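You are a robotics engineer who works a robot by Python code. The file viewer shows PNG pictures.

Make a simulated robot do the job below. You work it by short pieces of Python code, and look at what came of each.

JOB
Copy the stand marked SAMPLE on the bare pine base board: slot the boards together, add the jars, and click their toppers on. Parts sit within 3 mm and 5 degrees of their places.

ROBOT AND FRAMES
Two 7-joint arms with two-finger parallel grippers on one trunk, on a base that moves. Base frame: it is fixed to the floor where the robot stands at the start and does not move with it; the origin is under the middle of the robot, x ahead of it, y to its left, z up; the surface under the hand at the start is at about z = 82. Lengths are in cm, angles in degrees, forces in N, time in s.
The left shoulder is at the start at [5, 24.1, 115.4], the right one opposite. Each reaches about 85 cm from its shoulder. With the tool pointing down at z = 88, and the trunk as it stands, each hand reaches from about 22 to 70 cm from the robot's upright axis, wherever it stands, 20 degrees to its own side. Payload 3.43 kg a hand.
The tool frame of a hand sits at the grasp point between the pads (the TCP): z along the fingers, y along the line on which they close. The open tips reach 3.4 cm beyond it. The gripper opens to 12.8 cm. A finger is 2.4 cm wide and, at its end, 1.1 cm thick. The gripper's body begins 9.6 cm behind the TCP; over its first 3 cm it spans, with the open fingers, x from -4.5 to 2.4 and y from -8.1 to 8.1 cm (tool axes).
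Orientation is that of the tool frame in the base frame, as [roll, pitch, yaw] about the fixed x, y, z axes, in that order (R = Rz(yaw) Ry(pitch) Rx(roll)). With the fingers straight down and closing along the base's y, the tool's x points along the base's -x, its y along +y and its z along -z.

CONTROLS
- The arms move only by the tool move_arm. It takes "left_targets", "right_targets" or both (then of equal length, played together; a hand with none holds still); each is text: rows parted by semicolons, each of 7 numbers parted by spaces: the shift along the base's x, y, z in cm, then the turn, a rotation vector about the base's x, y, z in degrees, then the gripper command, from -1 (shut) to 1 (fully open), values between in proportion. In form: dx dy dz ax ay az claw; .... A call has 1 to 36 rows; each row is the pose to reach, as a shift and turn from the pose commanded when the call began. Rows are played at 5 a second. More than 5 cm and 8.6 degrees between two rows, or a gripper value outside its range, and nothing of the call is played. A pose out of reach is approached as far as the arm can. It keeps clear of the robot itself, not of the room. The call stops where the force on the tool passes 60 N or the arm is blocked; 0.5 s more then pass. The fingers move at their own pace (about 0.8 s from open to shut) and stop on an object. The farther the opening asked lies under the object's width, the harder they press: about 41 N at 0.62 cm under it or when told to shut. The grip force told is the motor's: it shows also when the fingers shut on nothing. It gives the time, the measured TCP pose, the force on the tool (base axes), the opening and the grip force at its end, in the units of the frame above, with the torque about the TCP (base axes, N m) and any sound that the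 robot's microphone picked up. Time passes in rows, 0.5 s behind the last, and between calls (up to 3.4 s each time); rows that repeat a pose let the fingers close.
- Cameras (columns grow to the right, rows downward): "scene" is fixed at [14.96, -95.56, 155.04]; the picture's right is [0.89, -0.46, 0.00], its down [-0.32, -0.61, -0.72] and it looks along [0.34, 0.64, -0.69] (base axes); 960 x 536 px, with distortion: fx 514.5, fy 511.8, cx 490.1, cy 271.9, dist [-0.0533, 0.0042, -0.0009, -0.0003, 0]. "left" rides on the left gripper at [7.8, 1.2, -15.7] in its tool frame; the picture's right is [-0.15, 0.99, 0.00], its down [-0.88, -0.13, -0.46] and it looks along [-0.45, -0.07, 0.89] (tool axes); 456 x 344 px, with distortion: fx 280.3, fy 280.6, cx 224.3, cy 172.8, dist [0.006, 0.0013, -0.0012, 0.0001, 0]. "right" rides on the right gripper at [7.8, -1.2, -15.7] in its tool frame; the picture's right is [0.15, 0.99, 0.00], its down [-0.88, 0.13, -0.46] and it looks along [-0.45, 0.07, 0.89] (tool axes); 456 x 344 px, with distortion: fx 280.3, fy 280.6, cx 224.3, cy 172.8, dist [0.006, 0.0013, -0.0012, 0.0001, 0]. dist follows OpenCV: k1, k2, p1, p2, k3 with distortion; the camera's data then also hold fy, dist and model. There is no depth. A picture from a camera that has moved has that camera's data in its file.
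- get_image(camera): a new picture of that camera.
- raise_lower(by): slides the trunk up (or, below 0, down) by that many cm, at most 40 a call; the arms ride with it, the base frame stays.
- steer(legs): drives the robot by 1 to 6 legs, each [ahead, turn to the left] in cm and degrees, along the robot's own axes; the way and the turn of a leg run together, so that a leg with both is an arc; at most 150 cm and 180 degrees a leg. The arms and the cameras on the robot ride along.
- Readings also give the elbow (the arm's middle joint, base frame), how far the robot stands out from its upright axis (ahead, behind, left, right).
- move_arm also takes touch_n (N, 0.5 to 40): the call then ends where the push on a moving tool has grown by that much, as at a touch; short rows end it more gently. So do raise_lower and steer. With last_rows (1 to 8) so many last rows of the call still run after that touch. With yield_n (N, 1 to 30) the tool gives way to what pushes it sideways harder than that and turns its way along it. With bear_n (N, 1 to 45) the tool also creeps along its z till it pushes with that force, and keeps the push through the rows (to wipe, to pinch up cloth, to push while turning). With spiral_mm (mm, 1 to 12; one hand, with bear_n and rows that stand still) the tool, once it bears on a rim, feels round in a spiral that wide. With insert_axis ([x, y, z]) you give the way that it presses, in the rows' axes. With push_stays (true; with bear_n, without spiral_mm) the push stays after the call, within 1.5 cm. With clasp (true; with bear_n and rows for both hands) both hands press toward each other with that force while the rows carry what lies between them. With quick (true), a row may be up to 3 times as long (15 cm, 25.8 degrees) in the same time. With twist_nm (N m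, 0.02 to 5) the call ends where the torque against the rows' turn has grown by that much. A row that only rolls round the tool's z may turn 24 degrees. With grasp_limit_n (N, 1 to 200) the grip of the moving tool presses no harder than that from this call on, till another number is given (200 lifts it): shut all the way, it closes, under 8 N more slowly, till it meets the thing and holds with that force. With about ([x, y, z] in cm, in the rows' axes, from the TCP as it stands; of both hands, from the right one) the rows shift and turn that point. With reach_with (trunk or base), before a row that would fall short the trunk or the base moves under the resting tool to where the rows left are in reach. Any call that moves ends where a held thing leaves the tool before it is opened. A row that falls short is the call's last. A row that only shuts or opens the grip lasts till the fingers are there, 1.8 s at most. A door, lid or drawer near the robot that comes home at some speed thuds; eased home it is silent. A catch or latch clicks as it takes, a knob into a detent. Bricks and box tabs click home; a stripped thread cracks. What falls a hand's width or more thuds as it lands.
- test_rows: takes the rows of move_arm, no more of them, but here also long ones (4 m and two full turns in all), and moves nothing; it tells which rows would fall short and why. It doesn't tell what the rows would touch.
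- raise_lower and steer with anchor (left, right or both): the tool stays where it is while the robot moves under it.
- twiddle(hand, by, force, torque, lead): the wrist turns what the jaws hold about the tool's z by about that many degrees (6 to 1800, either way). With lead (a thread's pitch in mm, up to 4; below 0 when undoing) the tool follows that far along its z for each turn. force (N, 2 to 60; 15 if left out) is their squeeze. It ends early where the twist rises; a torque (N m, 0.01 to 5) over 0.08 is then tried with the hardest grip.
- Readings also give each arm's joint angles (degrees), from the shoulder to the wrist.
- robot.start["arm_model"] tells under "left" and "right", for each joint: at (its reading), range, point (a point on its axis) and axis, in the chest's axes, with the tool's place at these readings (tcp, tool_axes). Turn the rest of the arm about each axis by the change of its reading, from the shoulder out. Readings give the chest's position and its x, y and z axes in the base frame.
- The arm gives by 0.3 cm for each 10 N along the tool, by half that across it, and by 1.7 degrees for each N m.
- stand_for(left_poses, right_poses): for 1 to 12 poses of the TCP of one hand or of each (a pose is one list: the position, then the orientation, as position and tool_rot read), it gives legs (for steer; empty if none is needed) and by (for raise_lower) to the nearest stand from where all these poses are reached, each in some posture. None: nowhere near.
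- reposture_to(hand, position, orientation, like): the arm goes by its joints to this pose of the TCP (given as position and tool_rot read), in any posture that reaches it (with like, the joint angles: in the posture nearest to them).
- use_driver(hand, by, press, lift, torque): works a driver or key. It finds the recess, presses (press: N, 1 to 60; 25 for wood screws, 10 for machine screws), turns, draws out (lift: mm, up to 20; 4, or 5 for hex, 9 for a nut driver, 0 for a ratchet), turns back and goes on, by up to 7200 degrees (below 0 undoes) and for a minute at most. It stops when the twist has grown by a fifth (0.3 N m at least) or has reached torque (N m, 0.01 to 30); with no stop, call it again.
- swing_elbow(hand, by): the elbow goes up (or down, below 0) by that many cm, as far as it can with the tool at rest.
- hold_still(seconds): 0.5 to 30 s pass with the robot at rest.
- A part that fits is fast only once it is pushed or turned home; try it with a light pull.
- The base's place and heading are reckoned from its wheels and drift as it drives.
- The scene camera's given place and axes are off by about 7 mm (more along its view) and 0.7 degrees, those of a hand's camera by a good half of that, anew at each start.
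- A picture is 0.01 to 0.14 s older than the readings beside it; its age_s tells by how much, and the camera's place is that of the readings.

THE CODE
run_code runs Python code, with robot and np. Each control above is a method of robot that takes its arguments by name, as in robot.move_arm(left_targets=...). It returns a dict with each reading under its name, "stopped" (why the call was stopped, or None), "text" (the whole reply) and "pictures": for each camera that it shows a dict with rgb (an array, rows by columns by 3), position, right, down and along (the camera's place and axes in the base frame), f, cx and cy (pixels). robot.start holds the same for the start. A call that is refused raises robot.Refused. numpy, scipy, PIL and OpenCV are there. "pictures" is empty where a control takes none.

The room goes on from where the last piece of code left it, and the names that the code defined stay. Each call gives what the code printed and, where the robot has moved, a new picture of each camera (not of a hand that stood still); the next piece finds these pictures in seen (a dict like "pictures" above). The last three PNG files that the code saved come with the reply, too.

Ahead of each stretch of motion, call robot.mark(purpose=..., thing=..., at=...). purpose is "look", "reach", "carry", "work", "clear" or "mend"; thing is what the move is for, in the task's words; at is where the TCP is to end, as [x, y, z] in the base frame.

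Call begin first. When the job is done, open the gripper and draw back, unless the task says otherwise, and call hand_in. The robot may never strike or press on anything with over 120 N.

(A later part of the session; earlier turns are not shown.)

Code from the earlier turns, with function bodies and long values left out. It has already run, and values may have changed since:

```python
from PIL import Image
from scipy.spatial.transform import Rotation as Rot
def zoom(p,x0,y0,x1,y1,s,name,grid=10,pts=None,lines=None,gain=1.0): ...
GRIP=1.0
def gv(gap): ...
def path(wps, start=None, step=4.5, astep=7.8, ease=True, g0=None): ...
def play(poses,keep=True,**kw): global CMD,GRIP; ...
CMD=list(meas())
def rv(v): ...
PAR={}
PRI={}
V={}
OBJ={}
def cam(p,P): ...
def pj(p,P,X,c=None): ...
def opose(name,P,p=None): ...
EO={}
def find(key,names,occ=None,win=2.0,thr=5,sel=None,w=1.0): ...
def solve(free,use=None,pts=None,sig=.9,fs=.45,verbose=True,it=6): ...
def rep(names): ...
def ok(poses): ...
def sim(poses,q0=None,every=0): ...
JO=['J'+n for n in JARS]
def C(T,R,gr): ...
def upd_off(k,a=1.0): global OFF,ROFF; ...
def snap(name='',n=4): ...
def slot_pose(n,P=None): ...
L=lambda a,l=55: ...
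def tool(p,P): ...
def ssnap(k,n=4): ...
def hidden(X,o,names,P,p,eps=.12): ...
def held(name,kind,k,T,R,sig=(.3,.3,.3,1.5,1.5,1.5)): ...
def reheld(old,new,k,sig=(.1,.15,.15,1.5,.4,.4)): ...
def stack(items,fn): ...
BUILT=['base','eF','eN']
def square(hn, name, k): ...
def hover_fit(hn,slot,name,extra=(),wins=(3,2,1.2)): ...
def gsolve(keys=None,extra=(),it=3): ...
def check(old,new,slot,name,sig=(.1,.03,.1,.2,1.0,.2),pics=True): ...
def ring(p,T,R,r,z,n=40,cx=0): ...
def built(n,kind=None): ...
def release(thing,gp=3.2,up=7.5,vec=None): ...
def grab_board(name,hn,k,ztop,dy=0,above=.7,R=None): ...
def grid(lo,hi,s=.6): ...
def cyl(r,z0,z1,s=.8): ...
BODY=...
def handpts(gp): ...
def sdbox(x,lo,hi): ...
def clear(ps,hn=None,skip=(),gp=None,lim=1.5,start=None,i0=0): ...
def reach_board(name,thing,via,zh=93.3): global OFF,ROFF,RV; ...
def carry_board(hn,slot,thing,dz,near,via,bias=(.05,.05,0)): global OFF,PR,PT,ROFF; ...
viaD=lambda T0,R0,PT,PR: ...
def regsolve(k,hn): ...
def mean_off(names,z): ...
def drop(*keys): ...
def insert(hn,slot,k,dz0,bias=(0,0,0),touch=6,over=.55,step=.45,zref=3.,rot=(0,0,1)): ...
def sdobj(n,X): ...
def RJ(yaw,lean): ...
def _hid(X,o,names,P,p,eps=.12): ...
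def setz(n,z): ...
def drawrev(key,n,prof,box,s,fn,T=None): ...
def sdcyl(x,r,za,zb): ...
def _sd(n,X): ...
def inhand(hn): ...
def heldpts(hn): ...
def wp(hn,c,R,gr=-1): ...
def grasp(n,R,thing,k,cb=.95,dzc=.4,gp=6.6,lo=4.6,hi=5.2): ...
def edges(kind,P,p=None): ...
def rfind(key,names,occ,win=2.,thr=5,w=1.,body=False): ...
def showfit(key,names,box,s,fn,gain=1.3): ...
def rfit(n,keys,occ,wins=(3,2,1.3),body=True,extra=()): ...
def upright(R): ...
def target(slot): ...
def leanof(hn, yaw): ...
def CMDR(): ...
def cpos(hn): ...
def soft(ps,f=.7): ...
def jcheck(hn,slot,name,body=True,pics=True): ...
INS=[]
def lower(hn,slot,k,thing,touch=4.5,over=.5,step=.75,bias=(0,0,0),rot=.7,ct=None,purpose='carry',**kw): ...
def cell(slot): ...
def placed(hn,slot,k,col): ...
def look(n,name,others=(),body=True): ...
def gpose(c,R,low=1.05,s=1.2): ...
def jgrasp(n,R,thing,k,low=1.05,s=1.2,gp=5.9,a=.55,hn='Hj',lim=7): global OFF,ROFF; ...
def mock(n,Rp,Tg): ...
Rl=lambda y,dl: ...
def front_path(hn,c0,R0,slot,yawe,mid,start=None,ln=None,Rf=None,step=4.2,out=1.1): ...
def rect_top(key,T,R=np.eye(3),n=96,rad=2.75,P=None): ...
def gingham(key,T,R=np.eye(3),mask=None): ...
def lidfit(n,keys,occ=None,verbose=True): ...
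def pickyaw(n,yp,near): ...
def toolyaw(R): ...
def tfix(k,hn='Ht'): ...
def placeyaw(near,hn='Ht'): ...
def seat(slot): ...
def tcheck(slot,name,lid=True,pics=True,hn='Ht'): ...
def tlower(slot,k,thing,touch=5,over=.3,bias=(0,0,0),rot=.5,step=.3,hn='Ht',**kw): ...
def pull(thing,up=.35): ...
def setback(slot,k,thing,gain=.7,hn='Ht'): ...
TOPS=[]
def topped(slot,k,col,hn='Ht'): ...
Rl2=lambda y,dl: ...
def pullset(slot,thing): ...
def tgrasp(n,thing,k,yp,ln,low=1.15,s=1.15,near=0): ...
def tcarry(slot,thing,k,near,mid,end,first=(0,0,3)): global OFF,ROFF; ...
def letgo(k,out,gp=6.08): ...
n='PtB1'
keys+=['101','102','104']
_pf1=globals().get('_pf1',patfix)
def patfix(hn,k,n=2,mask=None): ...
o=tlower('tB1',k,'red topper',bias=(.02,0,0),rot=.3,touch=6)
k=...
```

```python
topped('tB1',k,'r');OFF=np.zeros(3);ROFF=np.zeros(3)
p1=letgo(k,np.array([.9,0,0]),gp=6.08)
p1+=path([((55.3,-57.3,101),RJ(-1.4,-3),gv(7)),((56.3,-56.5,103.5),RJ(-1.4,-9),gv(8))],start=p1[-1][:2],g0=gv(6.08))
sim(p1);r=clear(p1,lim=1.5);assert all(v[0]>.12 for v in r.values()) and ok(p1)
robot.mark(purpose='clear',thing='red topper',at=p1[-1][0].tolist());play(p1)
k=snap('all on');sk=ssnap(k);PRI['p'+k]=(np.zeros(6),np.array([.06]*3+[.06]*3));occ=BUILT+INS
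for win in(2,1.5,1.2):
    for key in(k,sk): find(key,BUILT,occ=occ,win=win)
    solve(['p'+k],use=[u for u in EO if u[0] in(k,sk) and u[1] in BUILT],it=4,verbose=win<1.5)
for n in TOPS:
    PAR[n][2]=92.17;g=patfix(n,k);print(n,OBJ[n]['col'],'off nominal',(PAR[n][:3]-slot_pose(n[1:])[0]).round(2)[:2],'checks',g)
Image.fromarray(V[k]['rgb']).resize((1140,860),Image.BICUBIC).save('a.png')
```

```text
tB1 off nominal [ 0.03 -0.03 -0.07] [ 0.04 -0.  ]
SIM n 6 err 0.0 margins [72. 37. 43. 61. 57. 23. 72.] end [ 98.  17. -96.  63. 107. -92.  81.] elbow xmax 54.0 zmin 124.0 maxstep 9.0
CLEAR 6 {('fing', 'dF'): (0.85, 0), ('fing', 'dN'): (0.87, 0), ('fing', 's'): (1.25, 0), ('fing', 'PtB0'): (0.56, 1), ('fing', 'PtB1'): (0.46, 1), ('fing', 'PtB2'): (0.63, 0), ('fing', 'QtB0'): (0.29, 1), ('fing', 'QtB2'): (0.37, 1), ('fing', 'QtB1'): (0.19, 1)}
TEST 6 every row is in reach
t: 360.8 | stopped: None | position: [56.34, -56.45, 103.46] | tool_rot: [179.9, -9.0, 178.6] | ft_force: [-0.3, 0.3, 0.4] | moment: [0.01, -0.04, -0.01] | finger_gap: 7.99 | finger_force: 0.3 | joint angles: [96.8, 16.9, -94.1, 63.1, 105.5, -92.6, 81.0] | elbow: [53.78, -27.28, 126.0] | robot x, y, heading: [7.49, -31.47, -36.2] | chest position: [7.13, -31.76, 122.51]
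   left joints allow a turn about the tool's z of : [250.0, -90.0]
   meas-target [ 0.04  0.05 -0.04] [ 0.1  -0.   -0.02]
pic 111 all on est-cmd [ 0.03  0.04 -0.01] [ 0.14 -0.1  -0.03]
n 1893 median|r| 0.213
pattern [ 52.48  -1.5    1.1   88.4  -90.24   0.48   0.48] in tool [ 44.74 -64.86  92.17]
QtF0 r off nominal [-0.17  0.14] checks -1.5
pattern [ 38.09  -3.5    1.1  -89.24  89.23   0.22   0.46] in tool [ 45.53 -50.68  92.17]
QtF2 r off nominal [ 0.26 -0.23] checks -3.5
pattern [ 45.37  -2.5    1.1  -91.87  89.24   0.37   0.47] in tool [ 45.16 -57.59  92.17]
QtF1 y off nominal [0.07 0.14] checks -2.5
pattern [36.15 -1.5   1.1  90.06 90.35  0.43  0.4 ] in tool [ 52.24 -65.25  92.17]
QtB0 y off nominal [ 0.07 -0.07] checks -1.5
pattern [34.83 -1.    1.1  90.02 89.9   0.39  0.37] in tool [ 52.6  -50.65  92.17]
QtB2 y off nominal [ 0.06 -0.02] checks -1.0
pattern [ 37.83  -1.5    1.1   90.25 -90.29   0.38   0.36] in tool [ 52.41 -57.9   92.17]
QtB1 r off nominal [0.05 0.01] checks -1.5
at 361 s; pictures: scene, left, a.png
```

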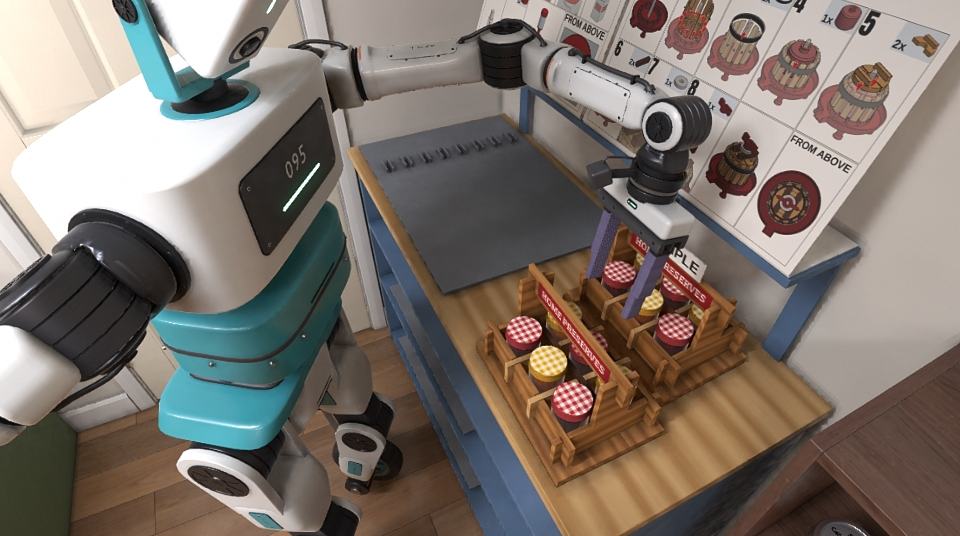

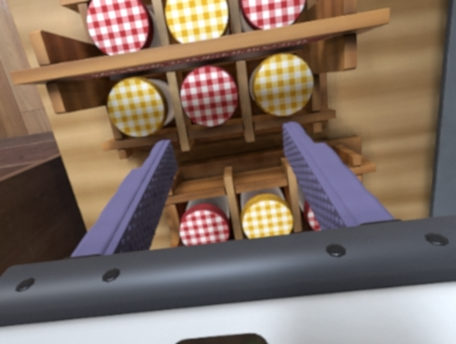

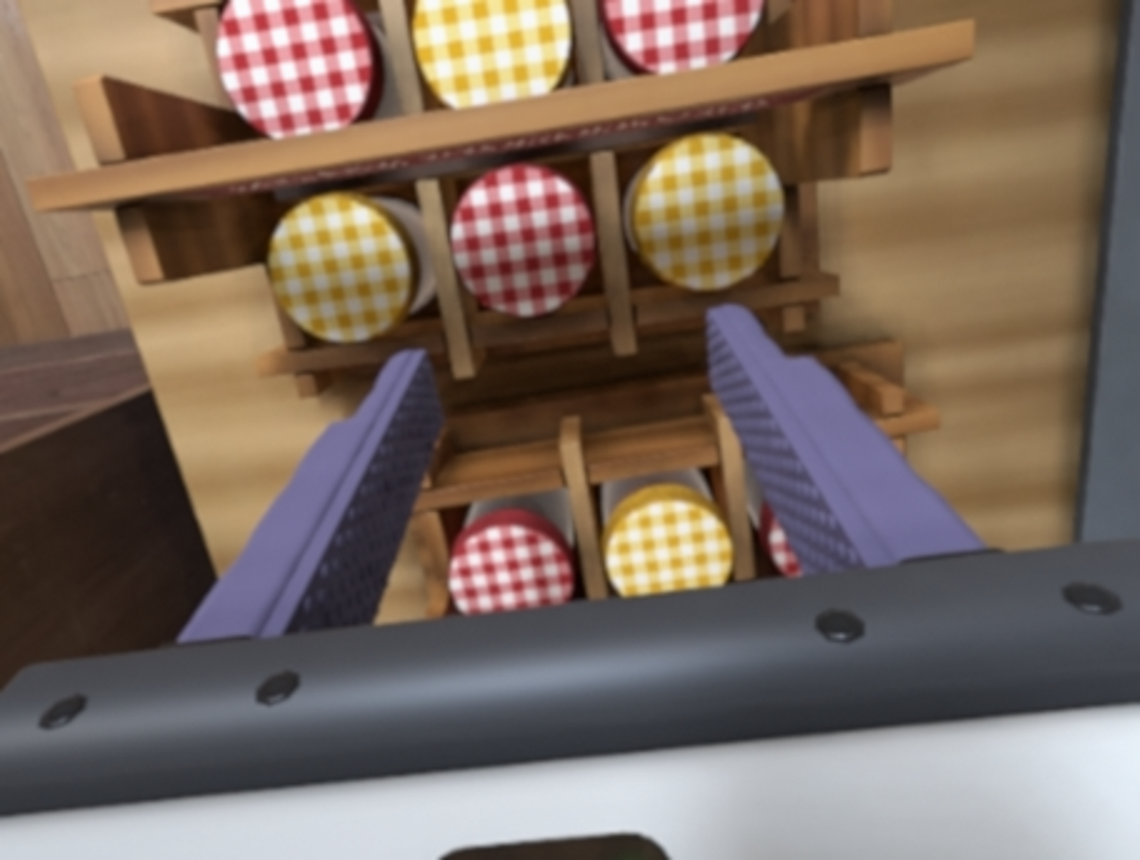

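```python
def patpos(n,key,z=92.17):
    p=V[key];T=np.r_[slot_pose(n[1:])[0][:2],z];h,w=p['rgb'].shape[:2];c=cam(p,PAR);fr=[0]
    def m(X,Y):
        Q=np.c_[X.ravel(),Y.ravel(),0*X.ravel()]+T;H=np.zeros(len(Q),bool)
        for d in([0,0,0],[.25,0,0],[-.25,0,0],[0,.25,0],[0,-.25,0]): H|=hidden(Q+d,c[0],['s','eF','eN']+(['fing'] if p['hand'] else []),PAR,p)
        uv=pj(p,PAR,Q,c);H|=(uv[:,0]<2)|(uv[:,0]>w-3)|(uv[:,1]<2)
        if p['hand']: H|=uv[:,1]>266-uv[:,0]*.12-4
        ins=np.hypot(X,Y).ravel()<2.45;fr[0]=(~H)[ins].mean();return ~H.reshape(X.shape)
    u=np.linspace(-2.75,2.75,30);m(*np.meshgrid(u,u))
    if fr[0]<.75: return None
    for _ in range(2):
        b,_im=gingham(key,T,np.eye(3),m);a=np.radians(b[1]);d=[(ph-np.sign(ph)*90)*b[2]/360 for ph in b[3:5]];T[:2]+=[d[0]*np.cos(a)-d[1]*np.sin(a),d[0]*np.sin(a)+d[1]*np.cos(a)]
    return (T-slot_pose(n[1:])[0])[:2].round(2),b[1],round(fr[0],2)
for n in('QtF0','QtF1','QtF2'):
    for key in('89','95','98','101','104','108','110','111','s111'):
        if n=='QtF1' and key=='89': continue
        r=patpos(n,key)
        if r: print(n,key,r)
```

```text
QtF0 95 (array([-0.19,  0.14]), np.float64(-1.0), np.float64(0.94))
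QtF0 98 (array([-0.21,  0.14]), np.float64(-1.0), np.float64(0.93))
QtF0 101 (array([-0.21,  0.05]), np.float64(-1.0), np.float64(0.95))
QtF0 108 (array([-0.21,  0.1 ]), np.float64(-1.0), np.float64(1.0))
QtF0 110 (array([-0.21,  0.1 ]), np.float64(-1.0), np.float64(1.0))
QtF0 111 (array([-0.16,  0.14]), np.float64(-1.0), np.float64(0.88))
QtF0 s111 (array([-0.21,  0.13]), np.float64(-1.0), np.float64(1.0))
QtF1 95 (array([0.05, 0.14]), np.float64(-1.5), np.float64(1.0))
QtF1 98 (array([0.03, 0.14]), np.float64(-1.5), np.float64(1.0))
QtF1 101 (array([0.03, 0.06]), np.float64(-1.5), np.float64(1.0))
QtF1 104 (array([0.05, 0.06]), np.float64(-1.5), np.float64(1.0))
QtF1 108 (array([0.02, 0.09]), np.float64(-1.5), np.float64(0.92))
QtF1 110 (array([0.02, 0.09]), np.float64(-1.5), np.float64(0.93))
QtF1 s111 (array([0.03, 0.14]), np.float64(-1.5), np.float64(1.0))
QtF2 89 (array([ 0.22, -0.27]), np.float64(-1.5), np.float64(0.74))
QtF2 101 (array([0.19, 0.24]), np.float64(-2.0), np.float64(0.99))
QtF2 104 (array([0.22, 0.24]), np.float64(-2.0), np.float64(1.0))
QtF2 s111 (array([ 0.18, -0.23]), np.float64(-2.0), np.float64(1.0))
at 361 s; pictures: none, as the robot has not moved
```

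```python
for n,d in(('F0',(-.2,.12)),('F1',(.035,.11)),('F2',(.2,-.27)),('B0',(.07,-.07)),('B1',(.05,.01)),('B2',(.06,-.02))):
    T=slot_pose('t'+n)[0];PAR['Qt'+n][:3]=[T[0]+d[0],T[1]+d[1],92.17];PAR['Pt'+n][:2]=PAR['Qt'+n][:2]
for n in BUILT[1:]:
    T,R=opose(n,PAR);T0,R0=slot_pose(n);print(n,(T+R[:,2]*4-T0-R0[:,2]*4).round(2),Rot.from_matrix(R@R0.T).as_rotvec(degrees=True).round(1))
def minclear(T,R,gp,skip):
    X=handpts(gp)@R.T+T;B=BODY@R.T+T;d={n:round(float(min(sdobj(n,X).min(),sdobj(n,B).min())),2) for n in BUILT+JO if n not in skip};return {a:b for a,b in sorted(d.items(),key=lambda t:t[1])[:3]}
for n,yaws in(('F2',(30,34,38,42)),('F0',(-30,-34,-38,-42))):
    for y in yaws:
        for ln in(18,24,30):
            R=RJ(y,ln);T=gpose(PAR['Qt'+n][:3],R,1.15,.7);print(n,y,ln,minclear(T,R,6.4,['Qt'+n,'Pt'+n]))
showfit('s111',[],(490,300,640,450),7,'a.png',gain=1.2);zoom(V['104'],60,0,300,200,5,'b.png')
```

```text
eF [0.04 0.02 0.01] [-0.1  0.  -0.2]
eN [ 0.04 -0.01  0.01] [ 0.2 -0.   0.2]
rB [ 0.07 -0.03  0.02] [ 0.1  0.3 -0.1]
rF [0.06 0.01 0.02] [-0.  -0.1 -0. ]
dF [ 0.08 -0.06 -0.  ] [0.1 0.  0.1]
dN [ 0.09 -0.06 -0.  ] [0.  0.  0.1]
k [ 0.13 -0.04  0.03] [ 0.   0.2 -0. ]
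s [0.   0.04 0.01] [-0.1  0.5  0. ]
F2 30 18 {'s': 0.27, 'QtF1': 0.31, 'PtF1': 0.61}
F2 30 24 {'QtF1': 0.2, 'PtF1': 0.52, 's': 0.72}
F2 30 30 {'QtF1': 0.12, 'PtF1': 0.43, 'eN': 1.06}
F2 34 18 {'s': -0.01, 'QtF1': 0.49, 'PtF1': 0.85}
F2 34 24 {'QtF1': 0.35, 's': 0.42, 'PtF1': 0.75}
F2 34 30 {'QtF1': 0.2, 'PtF1': 0.66, 's': 0.85}
F2 38 18 {'s': -0.27, 'QtF1': 0.72, 'dN': 1.11}
F2 38 24 {'s': 0.13, 'QtF1': 0.58, 'PtF1': 0.99}
F2 38 30 {'QtF1': 0.43, 's': 0.54, 'PtF1': 0.84}
F2 42 18 {'s': -0.39, 'QtB2': 0.97, 'QtF1': 0.99}
F2 42 24 {'s': -0.14, 'QtF1': 0.84, 'QtB2': 1.06}
F2 42 30 {'s': 0.24, 'QtF1': 0.69, 'PtF1': 1.07}
F0 -30 18 {'QtF1': 0.35, 'PtF1': 0.64, 's': 0.9}
F0 -30 24 {'QtF1': 0.24, 'PtF1': 0.57, 'dF': 1.11}
F0 -30 30 {'QtF1': 0.13, 'PtF1': 0.5, 'dF': 1.11}
F0 -34 18 {'QtF1': 0.48, 's': 0.61, 'PtF1': 0.82}
F0 -34 24 {'QtF1': 0.36, 'PtF1': 0.74, 's': 1.05}
F0 -34 30 {'QtF1': 0.23, 'PtF1': 0.66, 'dF': 1.11}
F0 -38 18 {'s': 0.33, 'QtF1': 0.67, 'PtF1': 1.04}
F0 -38 24 {'QtF1': 0.53, 's': 0.75, 'PtF1': 0.95}
F0 -38 30 {'QtF1': 0.4, 'PtF1': 0.82, 'dF': 1.11}
F0 -42 18 {'s': 0.07, 'QtF1': 0.89, 'dF': 1.11}
F0 -42 24 {'s': 0.47, 'QtF1': 0.75, 'dF': 1.11}
F0 -42 30 {'QtF1': 0.61, 's': 0.87, 'PtF1': 1.0}
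at 361 s; pictures: a.png, b.png
```

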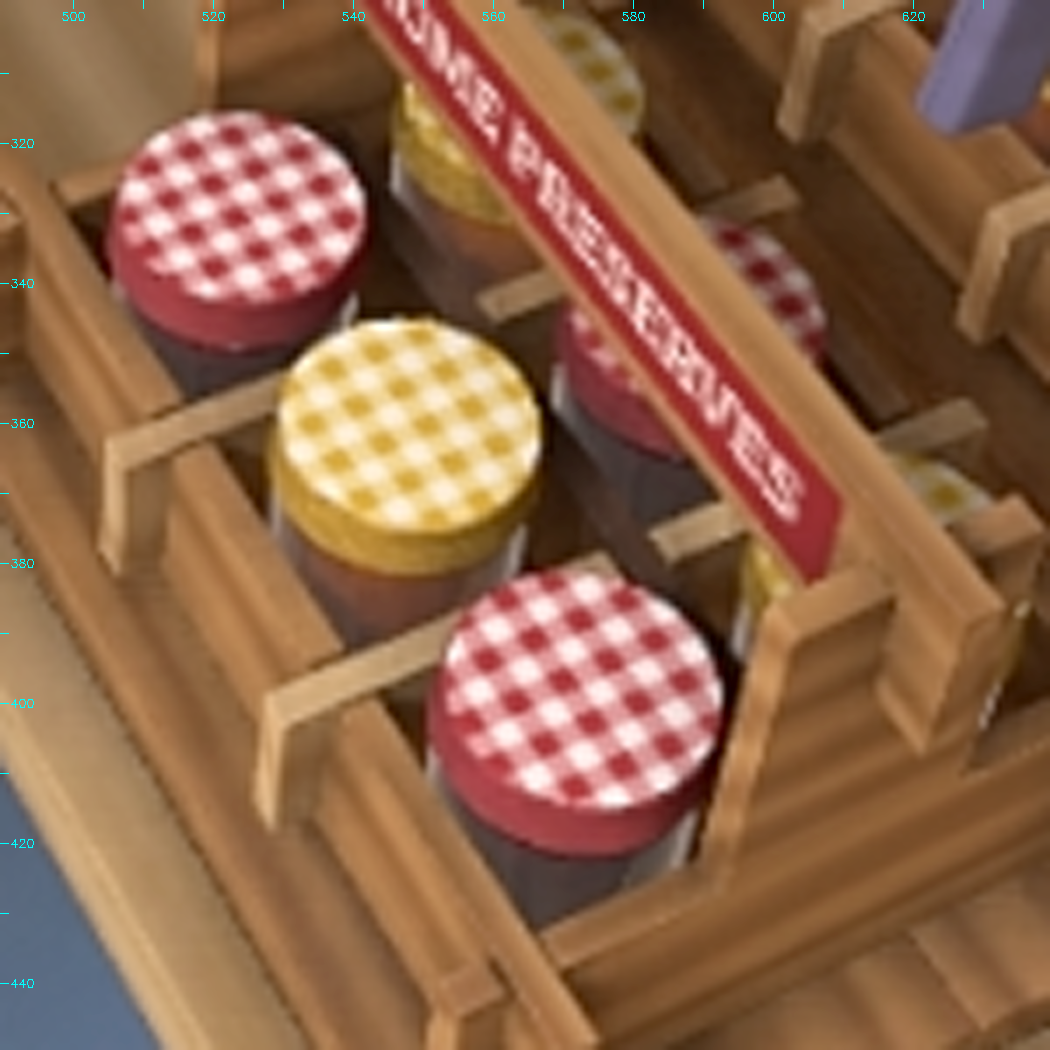

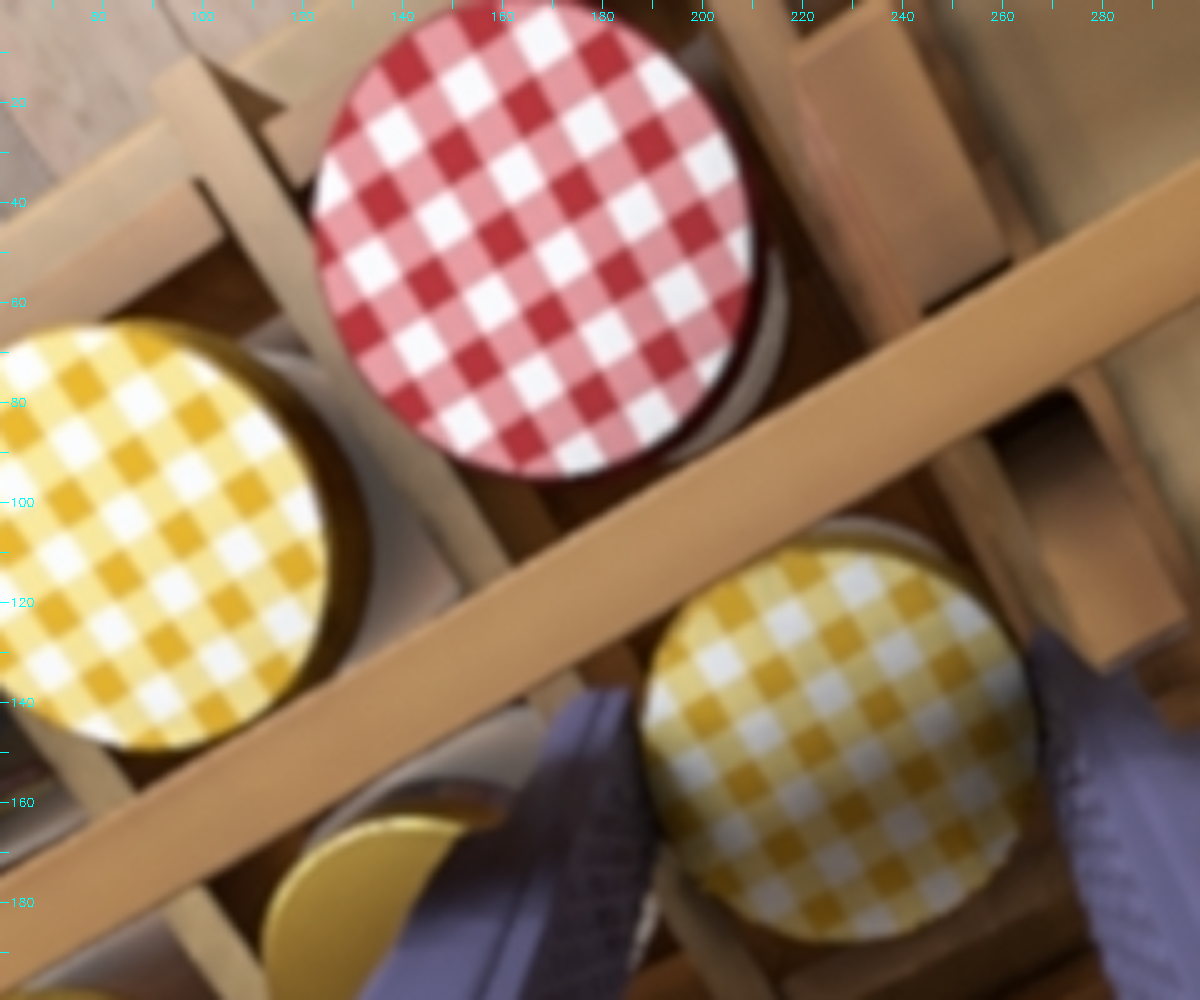

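```python
for n,keys in(('QtF2',['101','104','s111','s105']),('QtF0',['95','108','110','s111'])):
    q=PAR[n].copy();PRI[n]=(np.r_[slot_pose(n[1:])[0][:2],92.17,0,0,0],np.array([.4,.4,.1,1,1,.01]))
    for win in(2.5,1.5):
        for key in keys: rfind(key,[n],BUILT+INS,win=win)
        solve([n],use=[(u,n) for u in keys],it=3,verbose=False)
    print(n,(PAR[n][:3]-slot_pose(n[1:])[0]).round(2),PAR[n][3:5].round(1));PAR[n][:]=q
def fpts(gp):
    f=np.vstack([grid([-1.2,gp/2,-1],[1.2,gp/2+1.1,3.4],.3),grid([-1.2,gp/2,-7],[1.2,gp/2+1.75,-1],.4)]);return np.vstack([f,f*[1,-1,1]])
def mc(T,R,P,names):
    X=P@R.T+T;return min(float(sdobj(n,X).min())-(.04 if n[0]=='Q' else 0) for n in names)
from scipy.optimize import minimize
def corridor(n,y,ln,low,s,gp,hs=(0,.4,.8,1.2,1.8,2.6)):
    R=RJ(y,ln);T=gpose(PAR['Qt'+n][:3],R,low,s);P=fpts(gp);names=['s','eN' if n=='F2' else 'eF','Qt'+n,'QtF1','QtB'+n[1],'QtB1'];out=[];d=np.zeros(2)
    for h in hs:
        if h>0: d=minimize(lambda v:-min(mc(T+[v[0],v[1],h],R,P,names),.8)+.06*np.sum((v-d)**2),d,method='Nelder-Mead',options=dict(xatol=.02,fatol=.005,initial_simplex=np.array([d,d+[-.15,0],d+[0,.15]]))).x
        out.append((h,d.round(2).tolist(),round(mc(T+[d[0],d[1],h],R,P,names),2)))
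    return out
for y,ln in((34,24),(37,27),(40,30),(37,32)): print('F2',y,ln,corridor('F2',y,ln,1.0,.6,6.4))
for y,ln in((-36,22),(-40,26)): print('F0',y,ln,corridor('F0',y,ln,1.0,.6,6.4))
```

```text
QtF2 [ 0.18 -0.25 -0.08] [0.1 0.1]
QtF0 [-0.23  0.12 -0.03] [ 1.  -0.4]
F2 34 24 [(0, [0.0, 0.0], 0.34), (0.4, [-0.19, -0.13], 0.35), (0.8, [-0.34, -0.23], 0.38), (1.2, [-0.51, -0.22], 0.47), (1.8, [-1.07, -0.15], 0.8), (2.6, [-1.36, -0.15], 0.8)]
F2 37 27 [(0, [0.0, 0.0], 0.33), (0.4, [-0.24, -0.18], 0.35), (0.8, [-0.44, -0.33], 0.42), (1.2, [-0.63, -0.32], 0.51), (1.8, [-1.18, -0.27], 0.81), (2.6, [-1.49, -0.28], 0.8)]
F2 40 30 [(0, [0.0, 0.0], 0.31), (0.4, [-0.2, -0.17], 0.35), (0.8, [-0.53, -0.44], 0.45), (1.2, [-0.72, -0.44], 0.55), (1.8, [-1.25, -0.41], 0.8), (2.6, [-1.6, -0.41], 0.8)]
F2 37 32 [(0, [0.0, 0.0], 0.35), (0.4, [-0.02, -0.01], 0.35), (0.8, [-0.42, -0.31], 0.42), (1.2, [-0.54, -0.33], 0.56), (1.8, [-1.09, -0.3], 0.8), (2.6, [-1.48, -0.29], 0.8)]
F0 -36 22 [(0, [0.0, 0.0], 0.35), (0.4, [0.0, 0.0], 0.35), (0.8, [0.0, 0.0], 0.35), (1.2, [-0.42, 0.3], 0.54), (1.8, [-0.64, 0.31], 0.8), (2.6, [-0.91, 0.32], 0.8)]
F0 -40 26 [(0, [0.0, 0.0], 0.35), (0.4, [0.0, 0.0], 0.35), (0.8, [0.0, 0.0], 0.36), (1.2, [-0.53, 0.45], 0.6), (1.8, [-0.75, 0.44], 0.8), (2.6, [-1.06, 0.45], 0.8)]
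at 361 s; pictures: none, as the robot has not moved
```

```python
OFF=np.zeros(3);ROFF=np.zeros(3)
Rm=RJ(-37,23);DIR=np.array([-.33,.22,1.]);Tg=gpose(PAR['QtF0'][:3],Rm,1.05,.65);Th=Tg+2.5*DIR+[-.2,0,0]
ps=path([((51.5,-57.5,105.4),RJ(-12,1),gv(7.2)),((45,-59.5,105.2),RJ(-25,13),gv(6.8)),((41.6,-62,101),RJ(-35,22),gv(6.4)),C(Th,Rm,gv(6.4))],step=3.8)
sim(ps);r=clear(ps,lim=2);assert all(v[0]>.7 for v in r.values()) and ok(ps)
robot.mark(purpose='mend',thing='dark jar with red topper',at=Th.tolist());play(soft(ps))
def standfit(name):
    k=snap(name);sk=ssnap(k);PRI['p'+k]=(np.zeros(6),np.array([.06]*3+[.06]*3));occ=BUILT+INS
    for win in(2,1.5,1.2):
        for key in(k,sk): find(key,BUILT,occ=occ,win=win)
        solve(['p'+k],use=[u for u in EO if u[0] in(k,sk) and u[1] in BUILT],it=4,verbose=False)
    rep(['p'+k]);return k
def where(n,k,z=92.17):
    PAR[n][2]=z;q=PAR[n].copy();_pf1(n,k);T,R=tool(V[k],PAR);print(n,'off nominal',(PAR[n][:3]-slot_pose(n[1:])[0]).round(2)[:2],'in tool',(R.T@(PAR[n][:3]-T)).round(2));PAR['P'+n[1:]][:2]=PAR[n][:2]
k=standfit('over F0');where('QtF0',k)
```

```text
SIM n 9 err 0.0 margins [65. 27. 41. 45. 59. 23. 75.] end [  99.    4. -106.   94.   74.  -75.   94.] elbow xmax 54.0 zmin 127.0 maxstep 7.0
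CLEAR 9 {('fing', 's'): (0.97, 8), ('fing', 'QtF1'): (1.46, 8), ('fing', 'PtF1'): (1.87, 8), ('fing', 'QtF0'): (1.61, 8)}
TEST 9 every row is in reach
t: 363.3 | stopped: None | position: [43.02, -63.74, 97.15] | tool_rot: [180.0, 22.9, 143.4] | ft_force: [-0.4, -0.2, 0.6] | moment: [-0.01, 0.01, 0.01] | finger_gap: 6.41 | finger_force: 0.1 | joint angles: [98.6, 3.6, -105.9, 94.2, 73.9, -74.6, 94.3] | elbow: [50.19, -33.34, 126.93] | robot x, y, heading: [7.49, -31.47, -36.2] | chest position: [7.18, -31.63, 122.86]
   left joints allow a turn about the tool's z of : [260.0, -80.0]
   meas-target [ 0.03  0.07 -0.07] [0.06 0.08 0.4 ]
pic 112 over F0 est-cmd [-0.04  0.08  0.03] [0.05 0.09 0.38]
p112 [ 0.039 -0.113  0.094 -0.008  0.029 -0.024] ± [0.01 0.01 0.01 0.05 0.05 0.04]
pattern [ 43.44  -1.     1.1   89.96 -90.14   0.44   0.44] in tool [ 44.76 -64.93  92.17]
QtF0 off nominal [-0.15  0.07] in tool [0.1  0.18 5.57]
at 363 s; pictures: scene, left
```

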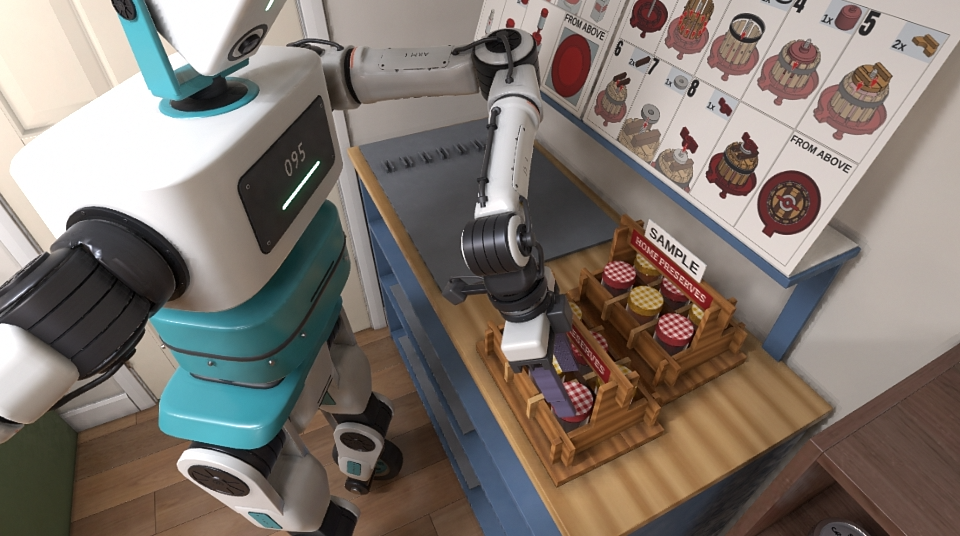

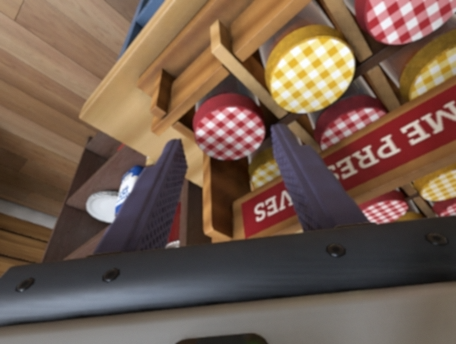

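```python
def regrip(n,k,Rm,DIR,low=1.05,s=.65):
    global OFF,ROFF
    T,R_=tool(V[k],PAR);OFF=.8*(T-CMD[0]);ROFF=.7*Rot.from_matrix(R_@CMD[1].T).as_rotvec(degrees=True)
    Tg=gpose(PAR[n][:3],Rm,low,s);ps=[C(Tg+h*DIR,Rm,GRIP) for h in(1.9,1.3,.8,.4,0)]
    clear([(p[0]+OFF,rv(ROFF)@p[1],p[2]) for p in ps],lim=.6,start=(T,R_))
    robot.mark(purpose='mend',thing='dark jar with red topper',at=Tg.tolist());o=play(ps,touch_n=3)
    if o['stopped']: return None
    k=standfit('around '+n);where(n,k);T,R=tool(V[k],PAR);ey=(R.T@(PAR[n][:3]-T))[1];print('across',round(ey,2))
    if abs(ey)>.25: return None
    o=play([(CMD[0],CMD[1],-1)],grasp_limit_n=7)
    k=standfit('closed on '+n);where(n,k)
    for u in [u for u in EO if u[1]=='Ht']: EO.pop(u)
    held('Ht','top',k,*opose(n,PAR),sig=(.03,.03,.05,.5,.5,.01));OBJ['Ht'].update(h=1.5,col='r');INS.remove(n);JO.remove(n);TOPS.remove(n);return k
k=regrip('QtF0',k,Rm,DIR)
```

```text
CLEAR 5 {('fing', 'QtF0'): (0.37, 3)}
t: 365.0 | stopped: None | position: [44.04, -64.44, 94.49] | tool_rot: [-179.9, 22.9, 142.8] | ft_force: [-0.3, 0.4, 0.8] | moment: [0.02, 0.0, 0.02] | finger_gap: 6.41 | finger_force: 0.2 | joint angles: [97.2, 2.9, -108.9, 91.5, 72.9, -71.1, 93.0] | elbow: [50.0, -33.63, 125.75] | robot x, y, heading: [7.49, -31.47, -36.2] | chest position: [7.11, -31.82, 122.26]
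   left joints allow a turn about the tool's z of : [260.0, -130.0]
   meas-target [-0.02 -0.06 -0.13] [0.02 0.22 0.01]
pic 113 around QtF0 est-cmd [-0.14 -0.03 -0.1 ] [0.06 0.16 0.07]
p113 [0.074 0.047 0.084 0.001 0.044 0.023] ± [0.01 0.01 0.01 0.05 0.05 0.03]
pattern [ 40.58  -1.     1.1   89.95 -90.01   0.41   0.41] in tool [ 44.75 -64.93  92.17]
QtF0 off nominal [-0.17  0.07] in tool [0.08 0.01 2.62]
across 0.01
t: 367.1 | stopped: None | position: [44.03, -64.33, 94.59] | tool_rot: [-179.9, 22.9, 142.8] | ft_force: [0.4, 0.4, 0.2] | moment: [0.03, -0.01, 0.02] | finger_gap: 5.75 | finger_force: 8.5 | joint angles: [97.2, 3.0, -108.8, 91.5, 73.0, -71.2, 92.9] | elbow: [50.0, -33.63, 125.75] | robot x, y, heading: [7.49, -31.47, -36.2] | chest position: [7.11, -31.82, 122.26]
   left_mean force : [0.05, -0.05, 0.14]
   right_mean force : [0.19, 0.07, 0.05]
   left joints allow a turn about the tool's z of : [260.0, -130.0]
   meas-target [-0.03  0.05 -0.03] [0.02 0.22 0.01]
pic 114 closed on QtF0 est-cmd [-0.12  0.03 -0.06] [0.13 0.22 0.06]
p114 [ 0.073 -0.01   0.101 -0.017  0.028  0.02 ] ± [0.01 0.01 0.01 0.05 0.05 0.03]
pattern [ 37.41  -1.     1.12  90.   -90.01   0.38   0.39] in tool [ 44.75 -64.94  92.17]
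QtF0 off nominal [-0.17  0.07] in tool [ 0.11 -0.01  2.66]
at 367 s; pictures: scene, left
```

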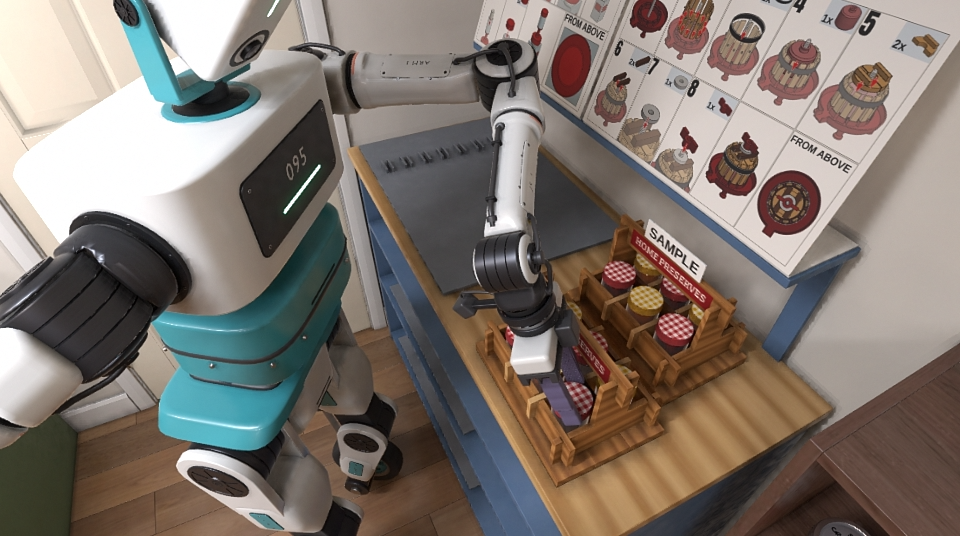

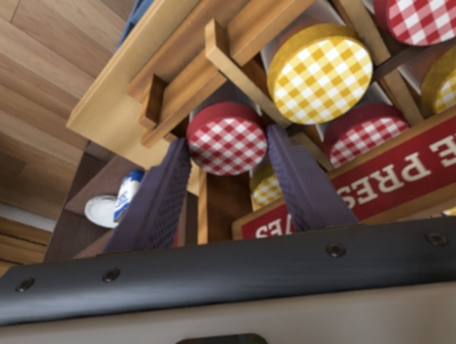

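```python
def offnom(slot,k):
    T,R=opose('Ht',PAR,V[k]);e=T-slot_pose(slot)[0];print(slot,'top',e.round(2),'foot',(e-8.3*R[:,2]).round(2)[:2]);return e-4*R[:,2]
T0=CMD[0];sh=np.array([.22,-.1,0])
ps=[(T0+[0,0,.3],CMD[1],-1),(T0+sh+[0,0,.35],CMD[1],-1),(T0+sh+[0,0,.35],CMD[1],-1)]
robot.mark(purpose='mend',thing='dark jar with red topper',at=ps[-1][0].tolist());o=play(ps,grasp_limit_n=25)
k=standfit('F0 lifted');patfix('Ht',k,n=1);e=offnom('tF0',k)
```

```text
t: 367.7 | stopped: None | position: [44.32, -64.42, 94.97] | tool_rot: [-179.9, 22.8, 142.8] | ft_force: [0.4, -0.1, -2.0] | moment: [0.04, 0.02, -0.03] | finger_gap: 5.7 | finger_force: 22.9 | joint angles: [97.5, 3.4, -108.4, 91.3, 73.4, -71.3, 92.1] | elbow: [50.42, -33.49, 125.79] | robot x, y, heading: [7.49, -31.47, -36.2] | chest position: [7.13, -31.83, 122.25]
   left joints allow a turn about the tool's z of : [260.0, -130.0]
   meas-target [ 0.04  0.06 -0.  ] [0.08 0.3  0.01]
pic 115 F0 lifted est-cmd [ 0.04  0.04 -0.03] [0.12 0.25 0.04]
p115 [ 0.002  0.065  0.093 -0.006  0.025  0.02 ] ± [0.01 0.01 0.01 0.05 0.05 0.03]
pattern [ 37.89  -1.     1.12  90.08 -90.17   0.38   0.38] in tool [ 0.111 -0.009  2.656]
tF0 top [0.14 0.05 0.36] foot [0.14 0.05]
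at 368 s; pictures: scene, left
```

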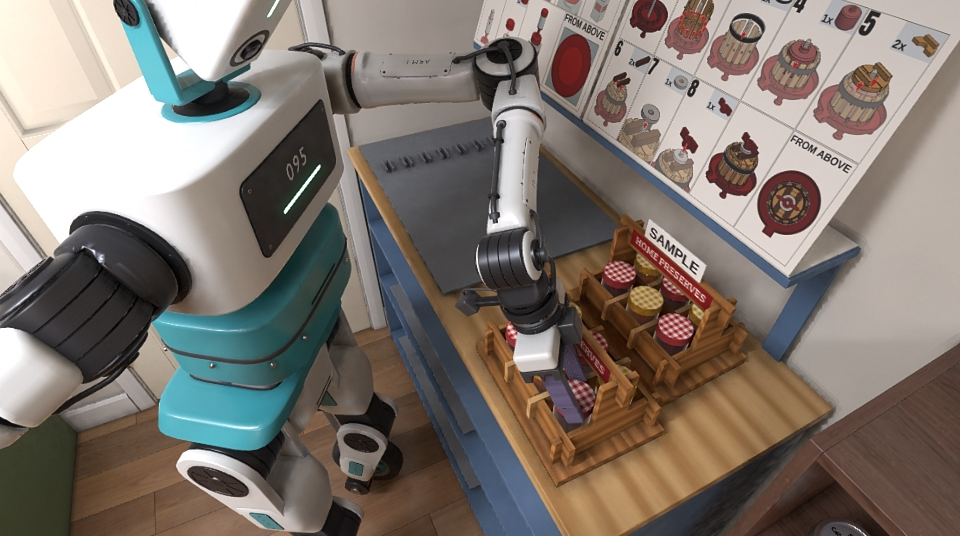

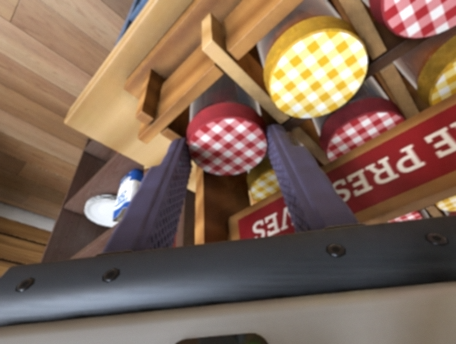

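```python
def setopen(slot,k,sh,dz,gp=6.4):
    T0=CMD[0]+np.array(sh);ps=[(T0-[0,0,z],CMD[1],-1) for z in(.15,dz-.1,dz,dz)]
    robot.mark(purpose='mend',thing='dark jar with red topper',at=ps[-1][0].tolist());o=play(ps)
    k=standfit(slot+' set');patfix('Ht',k,n=1);e=offnom(slot,k)
    if np.hypot(e[0]-.03,e[1]+.02)>.14 or o['left_mean force'][2]<-1.5: print('look again');return k,False
    robot.mark(purpose='clear',thing='dark jar with red topper',at=CMD[0].tolist());play([(CMD[0],CMD[1],gv(gp))])
    topped(slot,k,'r');k=standfit(slot+' open');where('Q'+slot,k);return k,True
k,good=setopen('tF0',k,(-.03,-.03,0),.47)
```

```text
t: 368.6 | stopped: None | position: [44.36, -64.47, 94.73] | tool_rot: [-179.9, 22.9, 142.8] | ft_force: [-0.8, 0.5, 2.0] | moment: [0.05, 0.02, 0.03] | finger_gap: 5.7 | finger_force: 22.9 | joint angles: [97.0, 3.1, -108.6, 90.9, 72.9, -71.1, 92.3] | elbow: [50.37, -33.77, 125.59] | robot x, y, heading: [7.49, -31.47, -36.2] | chest position: [7.09, -31.8, 122.26]
   left joints allow a turn about the tool's z of : [260.0, -130.0]
   meas-target [0.11 0.04 0.23] [0.02 0.22 0.01]
pic 116 tF0 set est-cmd [ 0.01 -0.    0.13] [0.05 0.18 0.07]
p116 [0.049 0.026 0.052 0.019 0.022 0.008] ± [0.01 0.01 0.01 0.05 0.05 0.03]
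pattern [ 38.13  -1.     1.12  90.33 -89.92   0.38   0.38] in tool [ 0.11  -0.008  2.656]
tF0 top [ 0.13 -0.06  0.02] foot [ 0.14 -0.07]
Traceback (most recent call last):
  File "code165", line 9, in <module>
    k,good=setopen('tF0',k,(-.03,-.03,0),.47)
           ~~~~~~~^^^^^^^^^^^^^^^^^^^^^^^^^^^
  File "code165", line 6, in setopen
    if np.hypot(e[0]-.03,e[1]+.02)>.14 or o['left_mean force'][2]<-1.5: print('look again');return k,False
                                          ~^^^^^^^^^^^^^^^^^^^
KeyError: 'left_mean force'
at 369 s; pictures: scene, left
```

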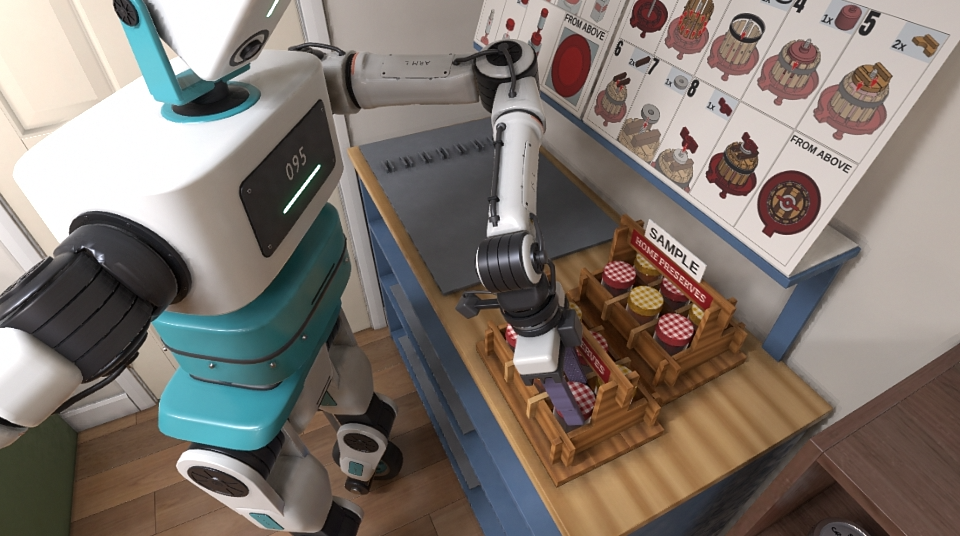

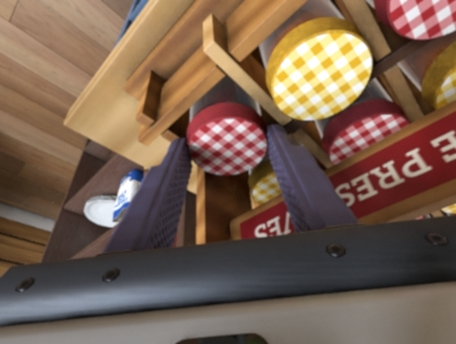

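```python
k='116'
robot.mark(purpose='clear',thing='dark jar with red topper',at=CMD[0].tolist());play([(CMD[0],CMD[1],gv(6.3))])
topped('tF0',k,'r');k=standfit('F0 open');where('QtF0',k)
```

```text
t: 369.7 | stopped: None | position: [44.25, -64.47, 94.43] | tool_rot: [-179.9, 22.8, 142.8] | ft_force: [-0.7, -0.8, -0.1] | moment: [-0.01, 0.0, 0.02] | finger_gap: 6.51 | finger_force: 0.1 | joint angles: [96.9, 2.9, -108.7, 90.7, 72.9, -71.1, 92.3] | elbow: [50.06, -33.97, 125.27] | robot x, y, heading: [7.49, -31.47, -36.2] | chest position: [7.11, -31.82, 122.25]
   left_mean force : [-0.01, 0.19, 0.88]
   right_mean force : [0.0, 0.3, -0.06]
   left joints allow a turn about the tool's z of : [260.0, -130.0]
   meas-target [ 0.    0.04 -0.07] [0.08 0.3  0.01]
tF0 off nominal [ 0.13 -0.06  0.02] [ 0.14 -0.07]
pic 117 F0 open est-cmd [-0.05 -0.05 -0.  ] [0.17 0.21 0.08]
p117 [ 0.06  -0.009  0.048 -0.013  0.033  0.006] ± [0.01 0.01 0.01 0.05 0.05 0.03]
pattern [ 39.94  -1.     1.1   90.02 -90.04   0.41   0.42] in tool [ 45.06 -65.07  92.17]
QtF0 off nominal [ 0.15 -0.07] in tool [0.05 0.09 2.56]
at 370 s; pictures: scene, left
```

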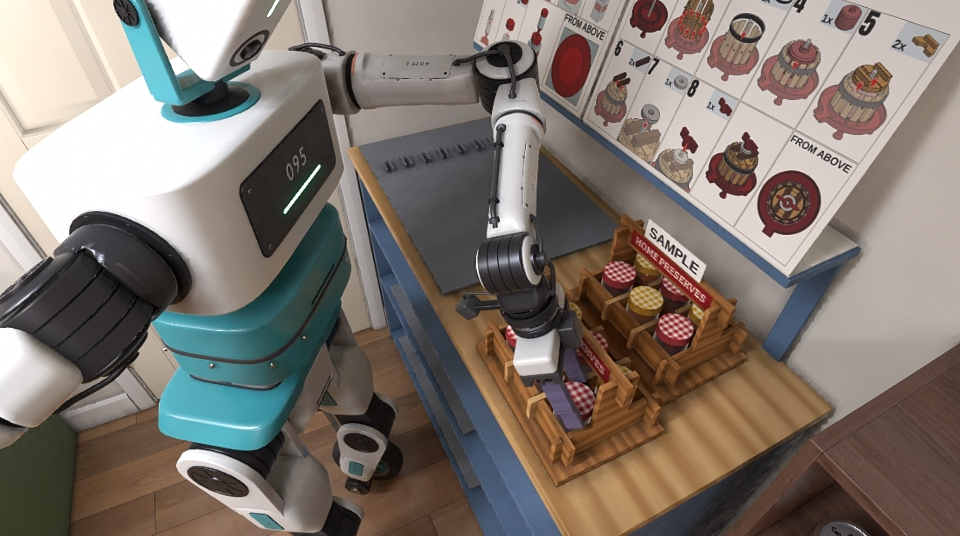

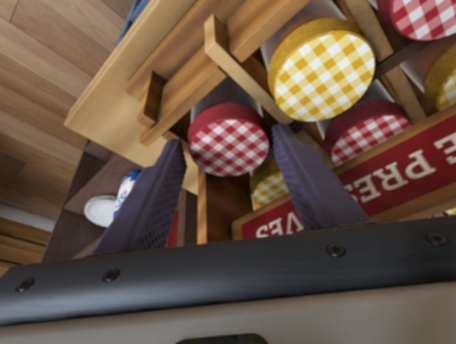

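```python
upd_off(k);T0,R0=CMD;g=gv(6.4)
p1=[(T0+h*DIR,R0,GRIP) for h in(.6,1.6)]+[(T0+2.9*DIR+[-.5,0,0],R0,GRIP)]
clear([(p[0]+OFF,p[1],p[2]) for p in p1],lim=.6,gp=6.5,start=(T0+OFF,R0));OFF=np.zeros(3);ROFF=np.zeros(3)
Rm=RJ(35,26);DIR2=np.array([-.46,-.24,1.]);Tg=gpose(PAR['QtF2'][:3],Rm,1.0,.6);Th=Tg+2.5*DIR2+[-.45,.25,0]
p2=path([((41.2,-59.5,98.6),RJ(-10,22),g),((41.2,-54,98.4),RJ(22,24),g),C(Th,Rm,g)],start=p1[-1][:2],step=3.8)
sim(p1+p2+[(Tg,Rm,g)],every=2);r=clear(p2,start=p1[-1][:2],lim=2);assert all(v[0]>.6 for v in r.values()) and ok(p1+p2+[(Tg,Rm,g)])
robot.mark(purpose='clear',thing='dark jar with red topper',at=p1[-1][0].tolist());play(p1)
robot.mark(purpose='mend',thing='dark jar with red topper',at=Th.tolist());play(soft(p2))
k=standfit('over F2');where('QtF2',k);print(patpos('QtF0','s'+k),patpos('QtF1',k))
```

```text
CLEAR 3 {('fing', 's'): (0.49, 0), ('fing', 'QtF0'): (0.34, 0)}
   [ 44. -64.  95.] [  98.    3. -108.   92.   73.  -72.   93.] 0.0 [ 50. -34. 126.]
   [ 43. -64.  97.] [ 100.    3. -106.   95.   75.  -74.   94.] 0.0 [ 50. -33. 127.]
   [ 42. -62.  98.] [ 101.    2. -106.   96.   77.  -79.  106.] 0.0 [ 50. -34. 128.]
   [ 41. -60.  99.] [ 102.    1. -105.   97.   81.  -85.  121.] 0.0 [ 49. -34. 128.]
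   [ 41. -57.  99.] [ 102.    1. -105.   98.   84.  -90.  135.] 0.0 [ 49. -34. 128.]
   [ 41. -55.  98.] [ 102.    1. -105.   98.   87.  -94.  149.] 0.0 [ 49. -34. 128.]
   [ 42. -52.  98.] [ 102.    2. -108.   97.   91.  -96.  160.] 0.0 [ 50. -34. 128.]
   [ 45. -51.  95.] [ 100.    4. -112.   96.   90.  -92.  161.] 0.0 [ 50. -33. 127.]
SIM n 15 err 0.0 margins [68. 24. 35. 46. 72. 19.  9.] end [ 100.    4. -112.   96.   90.  -92.  161.] elbow xmax 50.0 zmin 126.0 maxstep 8.0
CLEAR 11 {('fing', 's'): (1.03, 10), ('fing', 'QtF1'): (1.5, 10), ('fing', 'QtF0'): (1.99, 0), ('fing', 'QtF2'): (1.59, 10), ('fing', 'PtF1'): (1.88, 10)}
TEST 15 every row is in reach
t: 371.1 | stopped: None | position: [42.75, -63.82, 97.32] | tool_rot: [180.0, 23.0, 142.8] | ft_force: [-0.2, -0.5, 0.3] | moment: [0.0, 0.01, 0.04] | finger_gap: 6.32 | finger_force: 0.1 | joint angles: [99.7, 3.4, -106.0, 94.3, 74.9, -74.3, 93.9] | elbow: [50.24, -33.38, 127.11] | robot x, y, heading: [7.49, -31.47, -36.2] | chest position: [7.1, -31.82, 122.26]
   left joints allow a turn about the tool's z of : [260.0, -80.0]
   meas-target [-0.04  0.05 -0.08] [0.03 0.09 0.05]
t: 374.0 | stopped: None | position: [43.12, -51.63, 97.28] | tool_rot: [179.9, 26.2, -145.1] | ft_force: [-0.1, -0.6, 0.1] | moment: [-0.02, 0.05, -0.02] | finger_gap: 6.32 | finger_force: 0.1 | joint angles: [99.9, 3.2, -107.0, 96.7, 90.5, -97.8, 162.6] | elbow: [50.17, -33.49, 127.14] | robot x, y, heading: [7.49, -31.47, -36.2] | chest position: [7.1, -31.82, 122.3]
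   left joints allow a turn about the tool's z of : [330.0, -10.0]
   meas-target [0.07 0.02 0.03] [ 0.19 -0.11 -0.06]
pic 118 over F2 est-cmd [-0.04  0.04  0.03] [ 0.25 -0.09  0.06]
p118 [ 0.001  0.037  0.083 -0.031 -0.006  0.045] ± [0.01 0.01 0.01 0.05 0.05 0.04]
pattern [ 43.95  -1.5    1.1  -90.94  90.64   0.43   0.46] in tool [ 45.51 -50.69  92.17]
QtF2 off nominal [ 0.23 -0.24] in tool [ 0.01 -0.73  5.78]
(array([ 0.1, -0. ]), np.float64(-1.0), np.float64(1.0)) (array([0.08, 0.11]), np.float64(-1.5), np.float64(1.0))
at 374 s; pictures: scene, left
```

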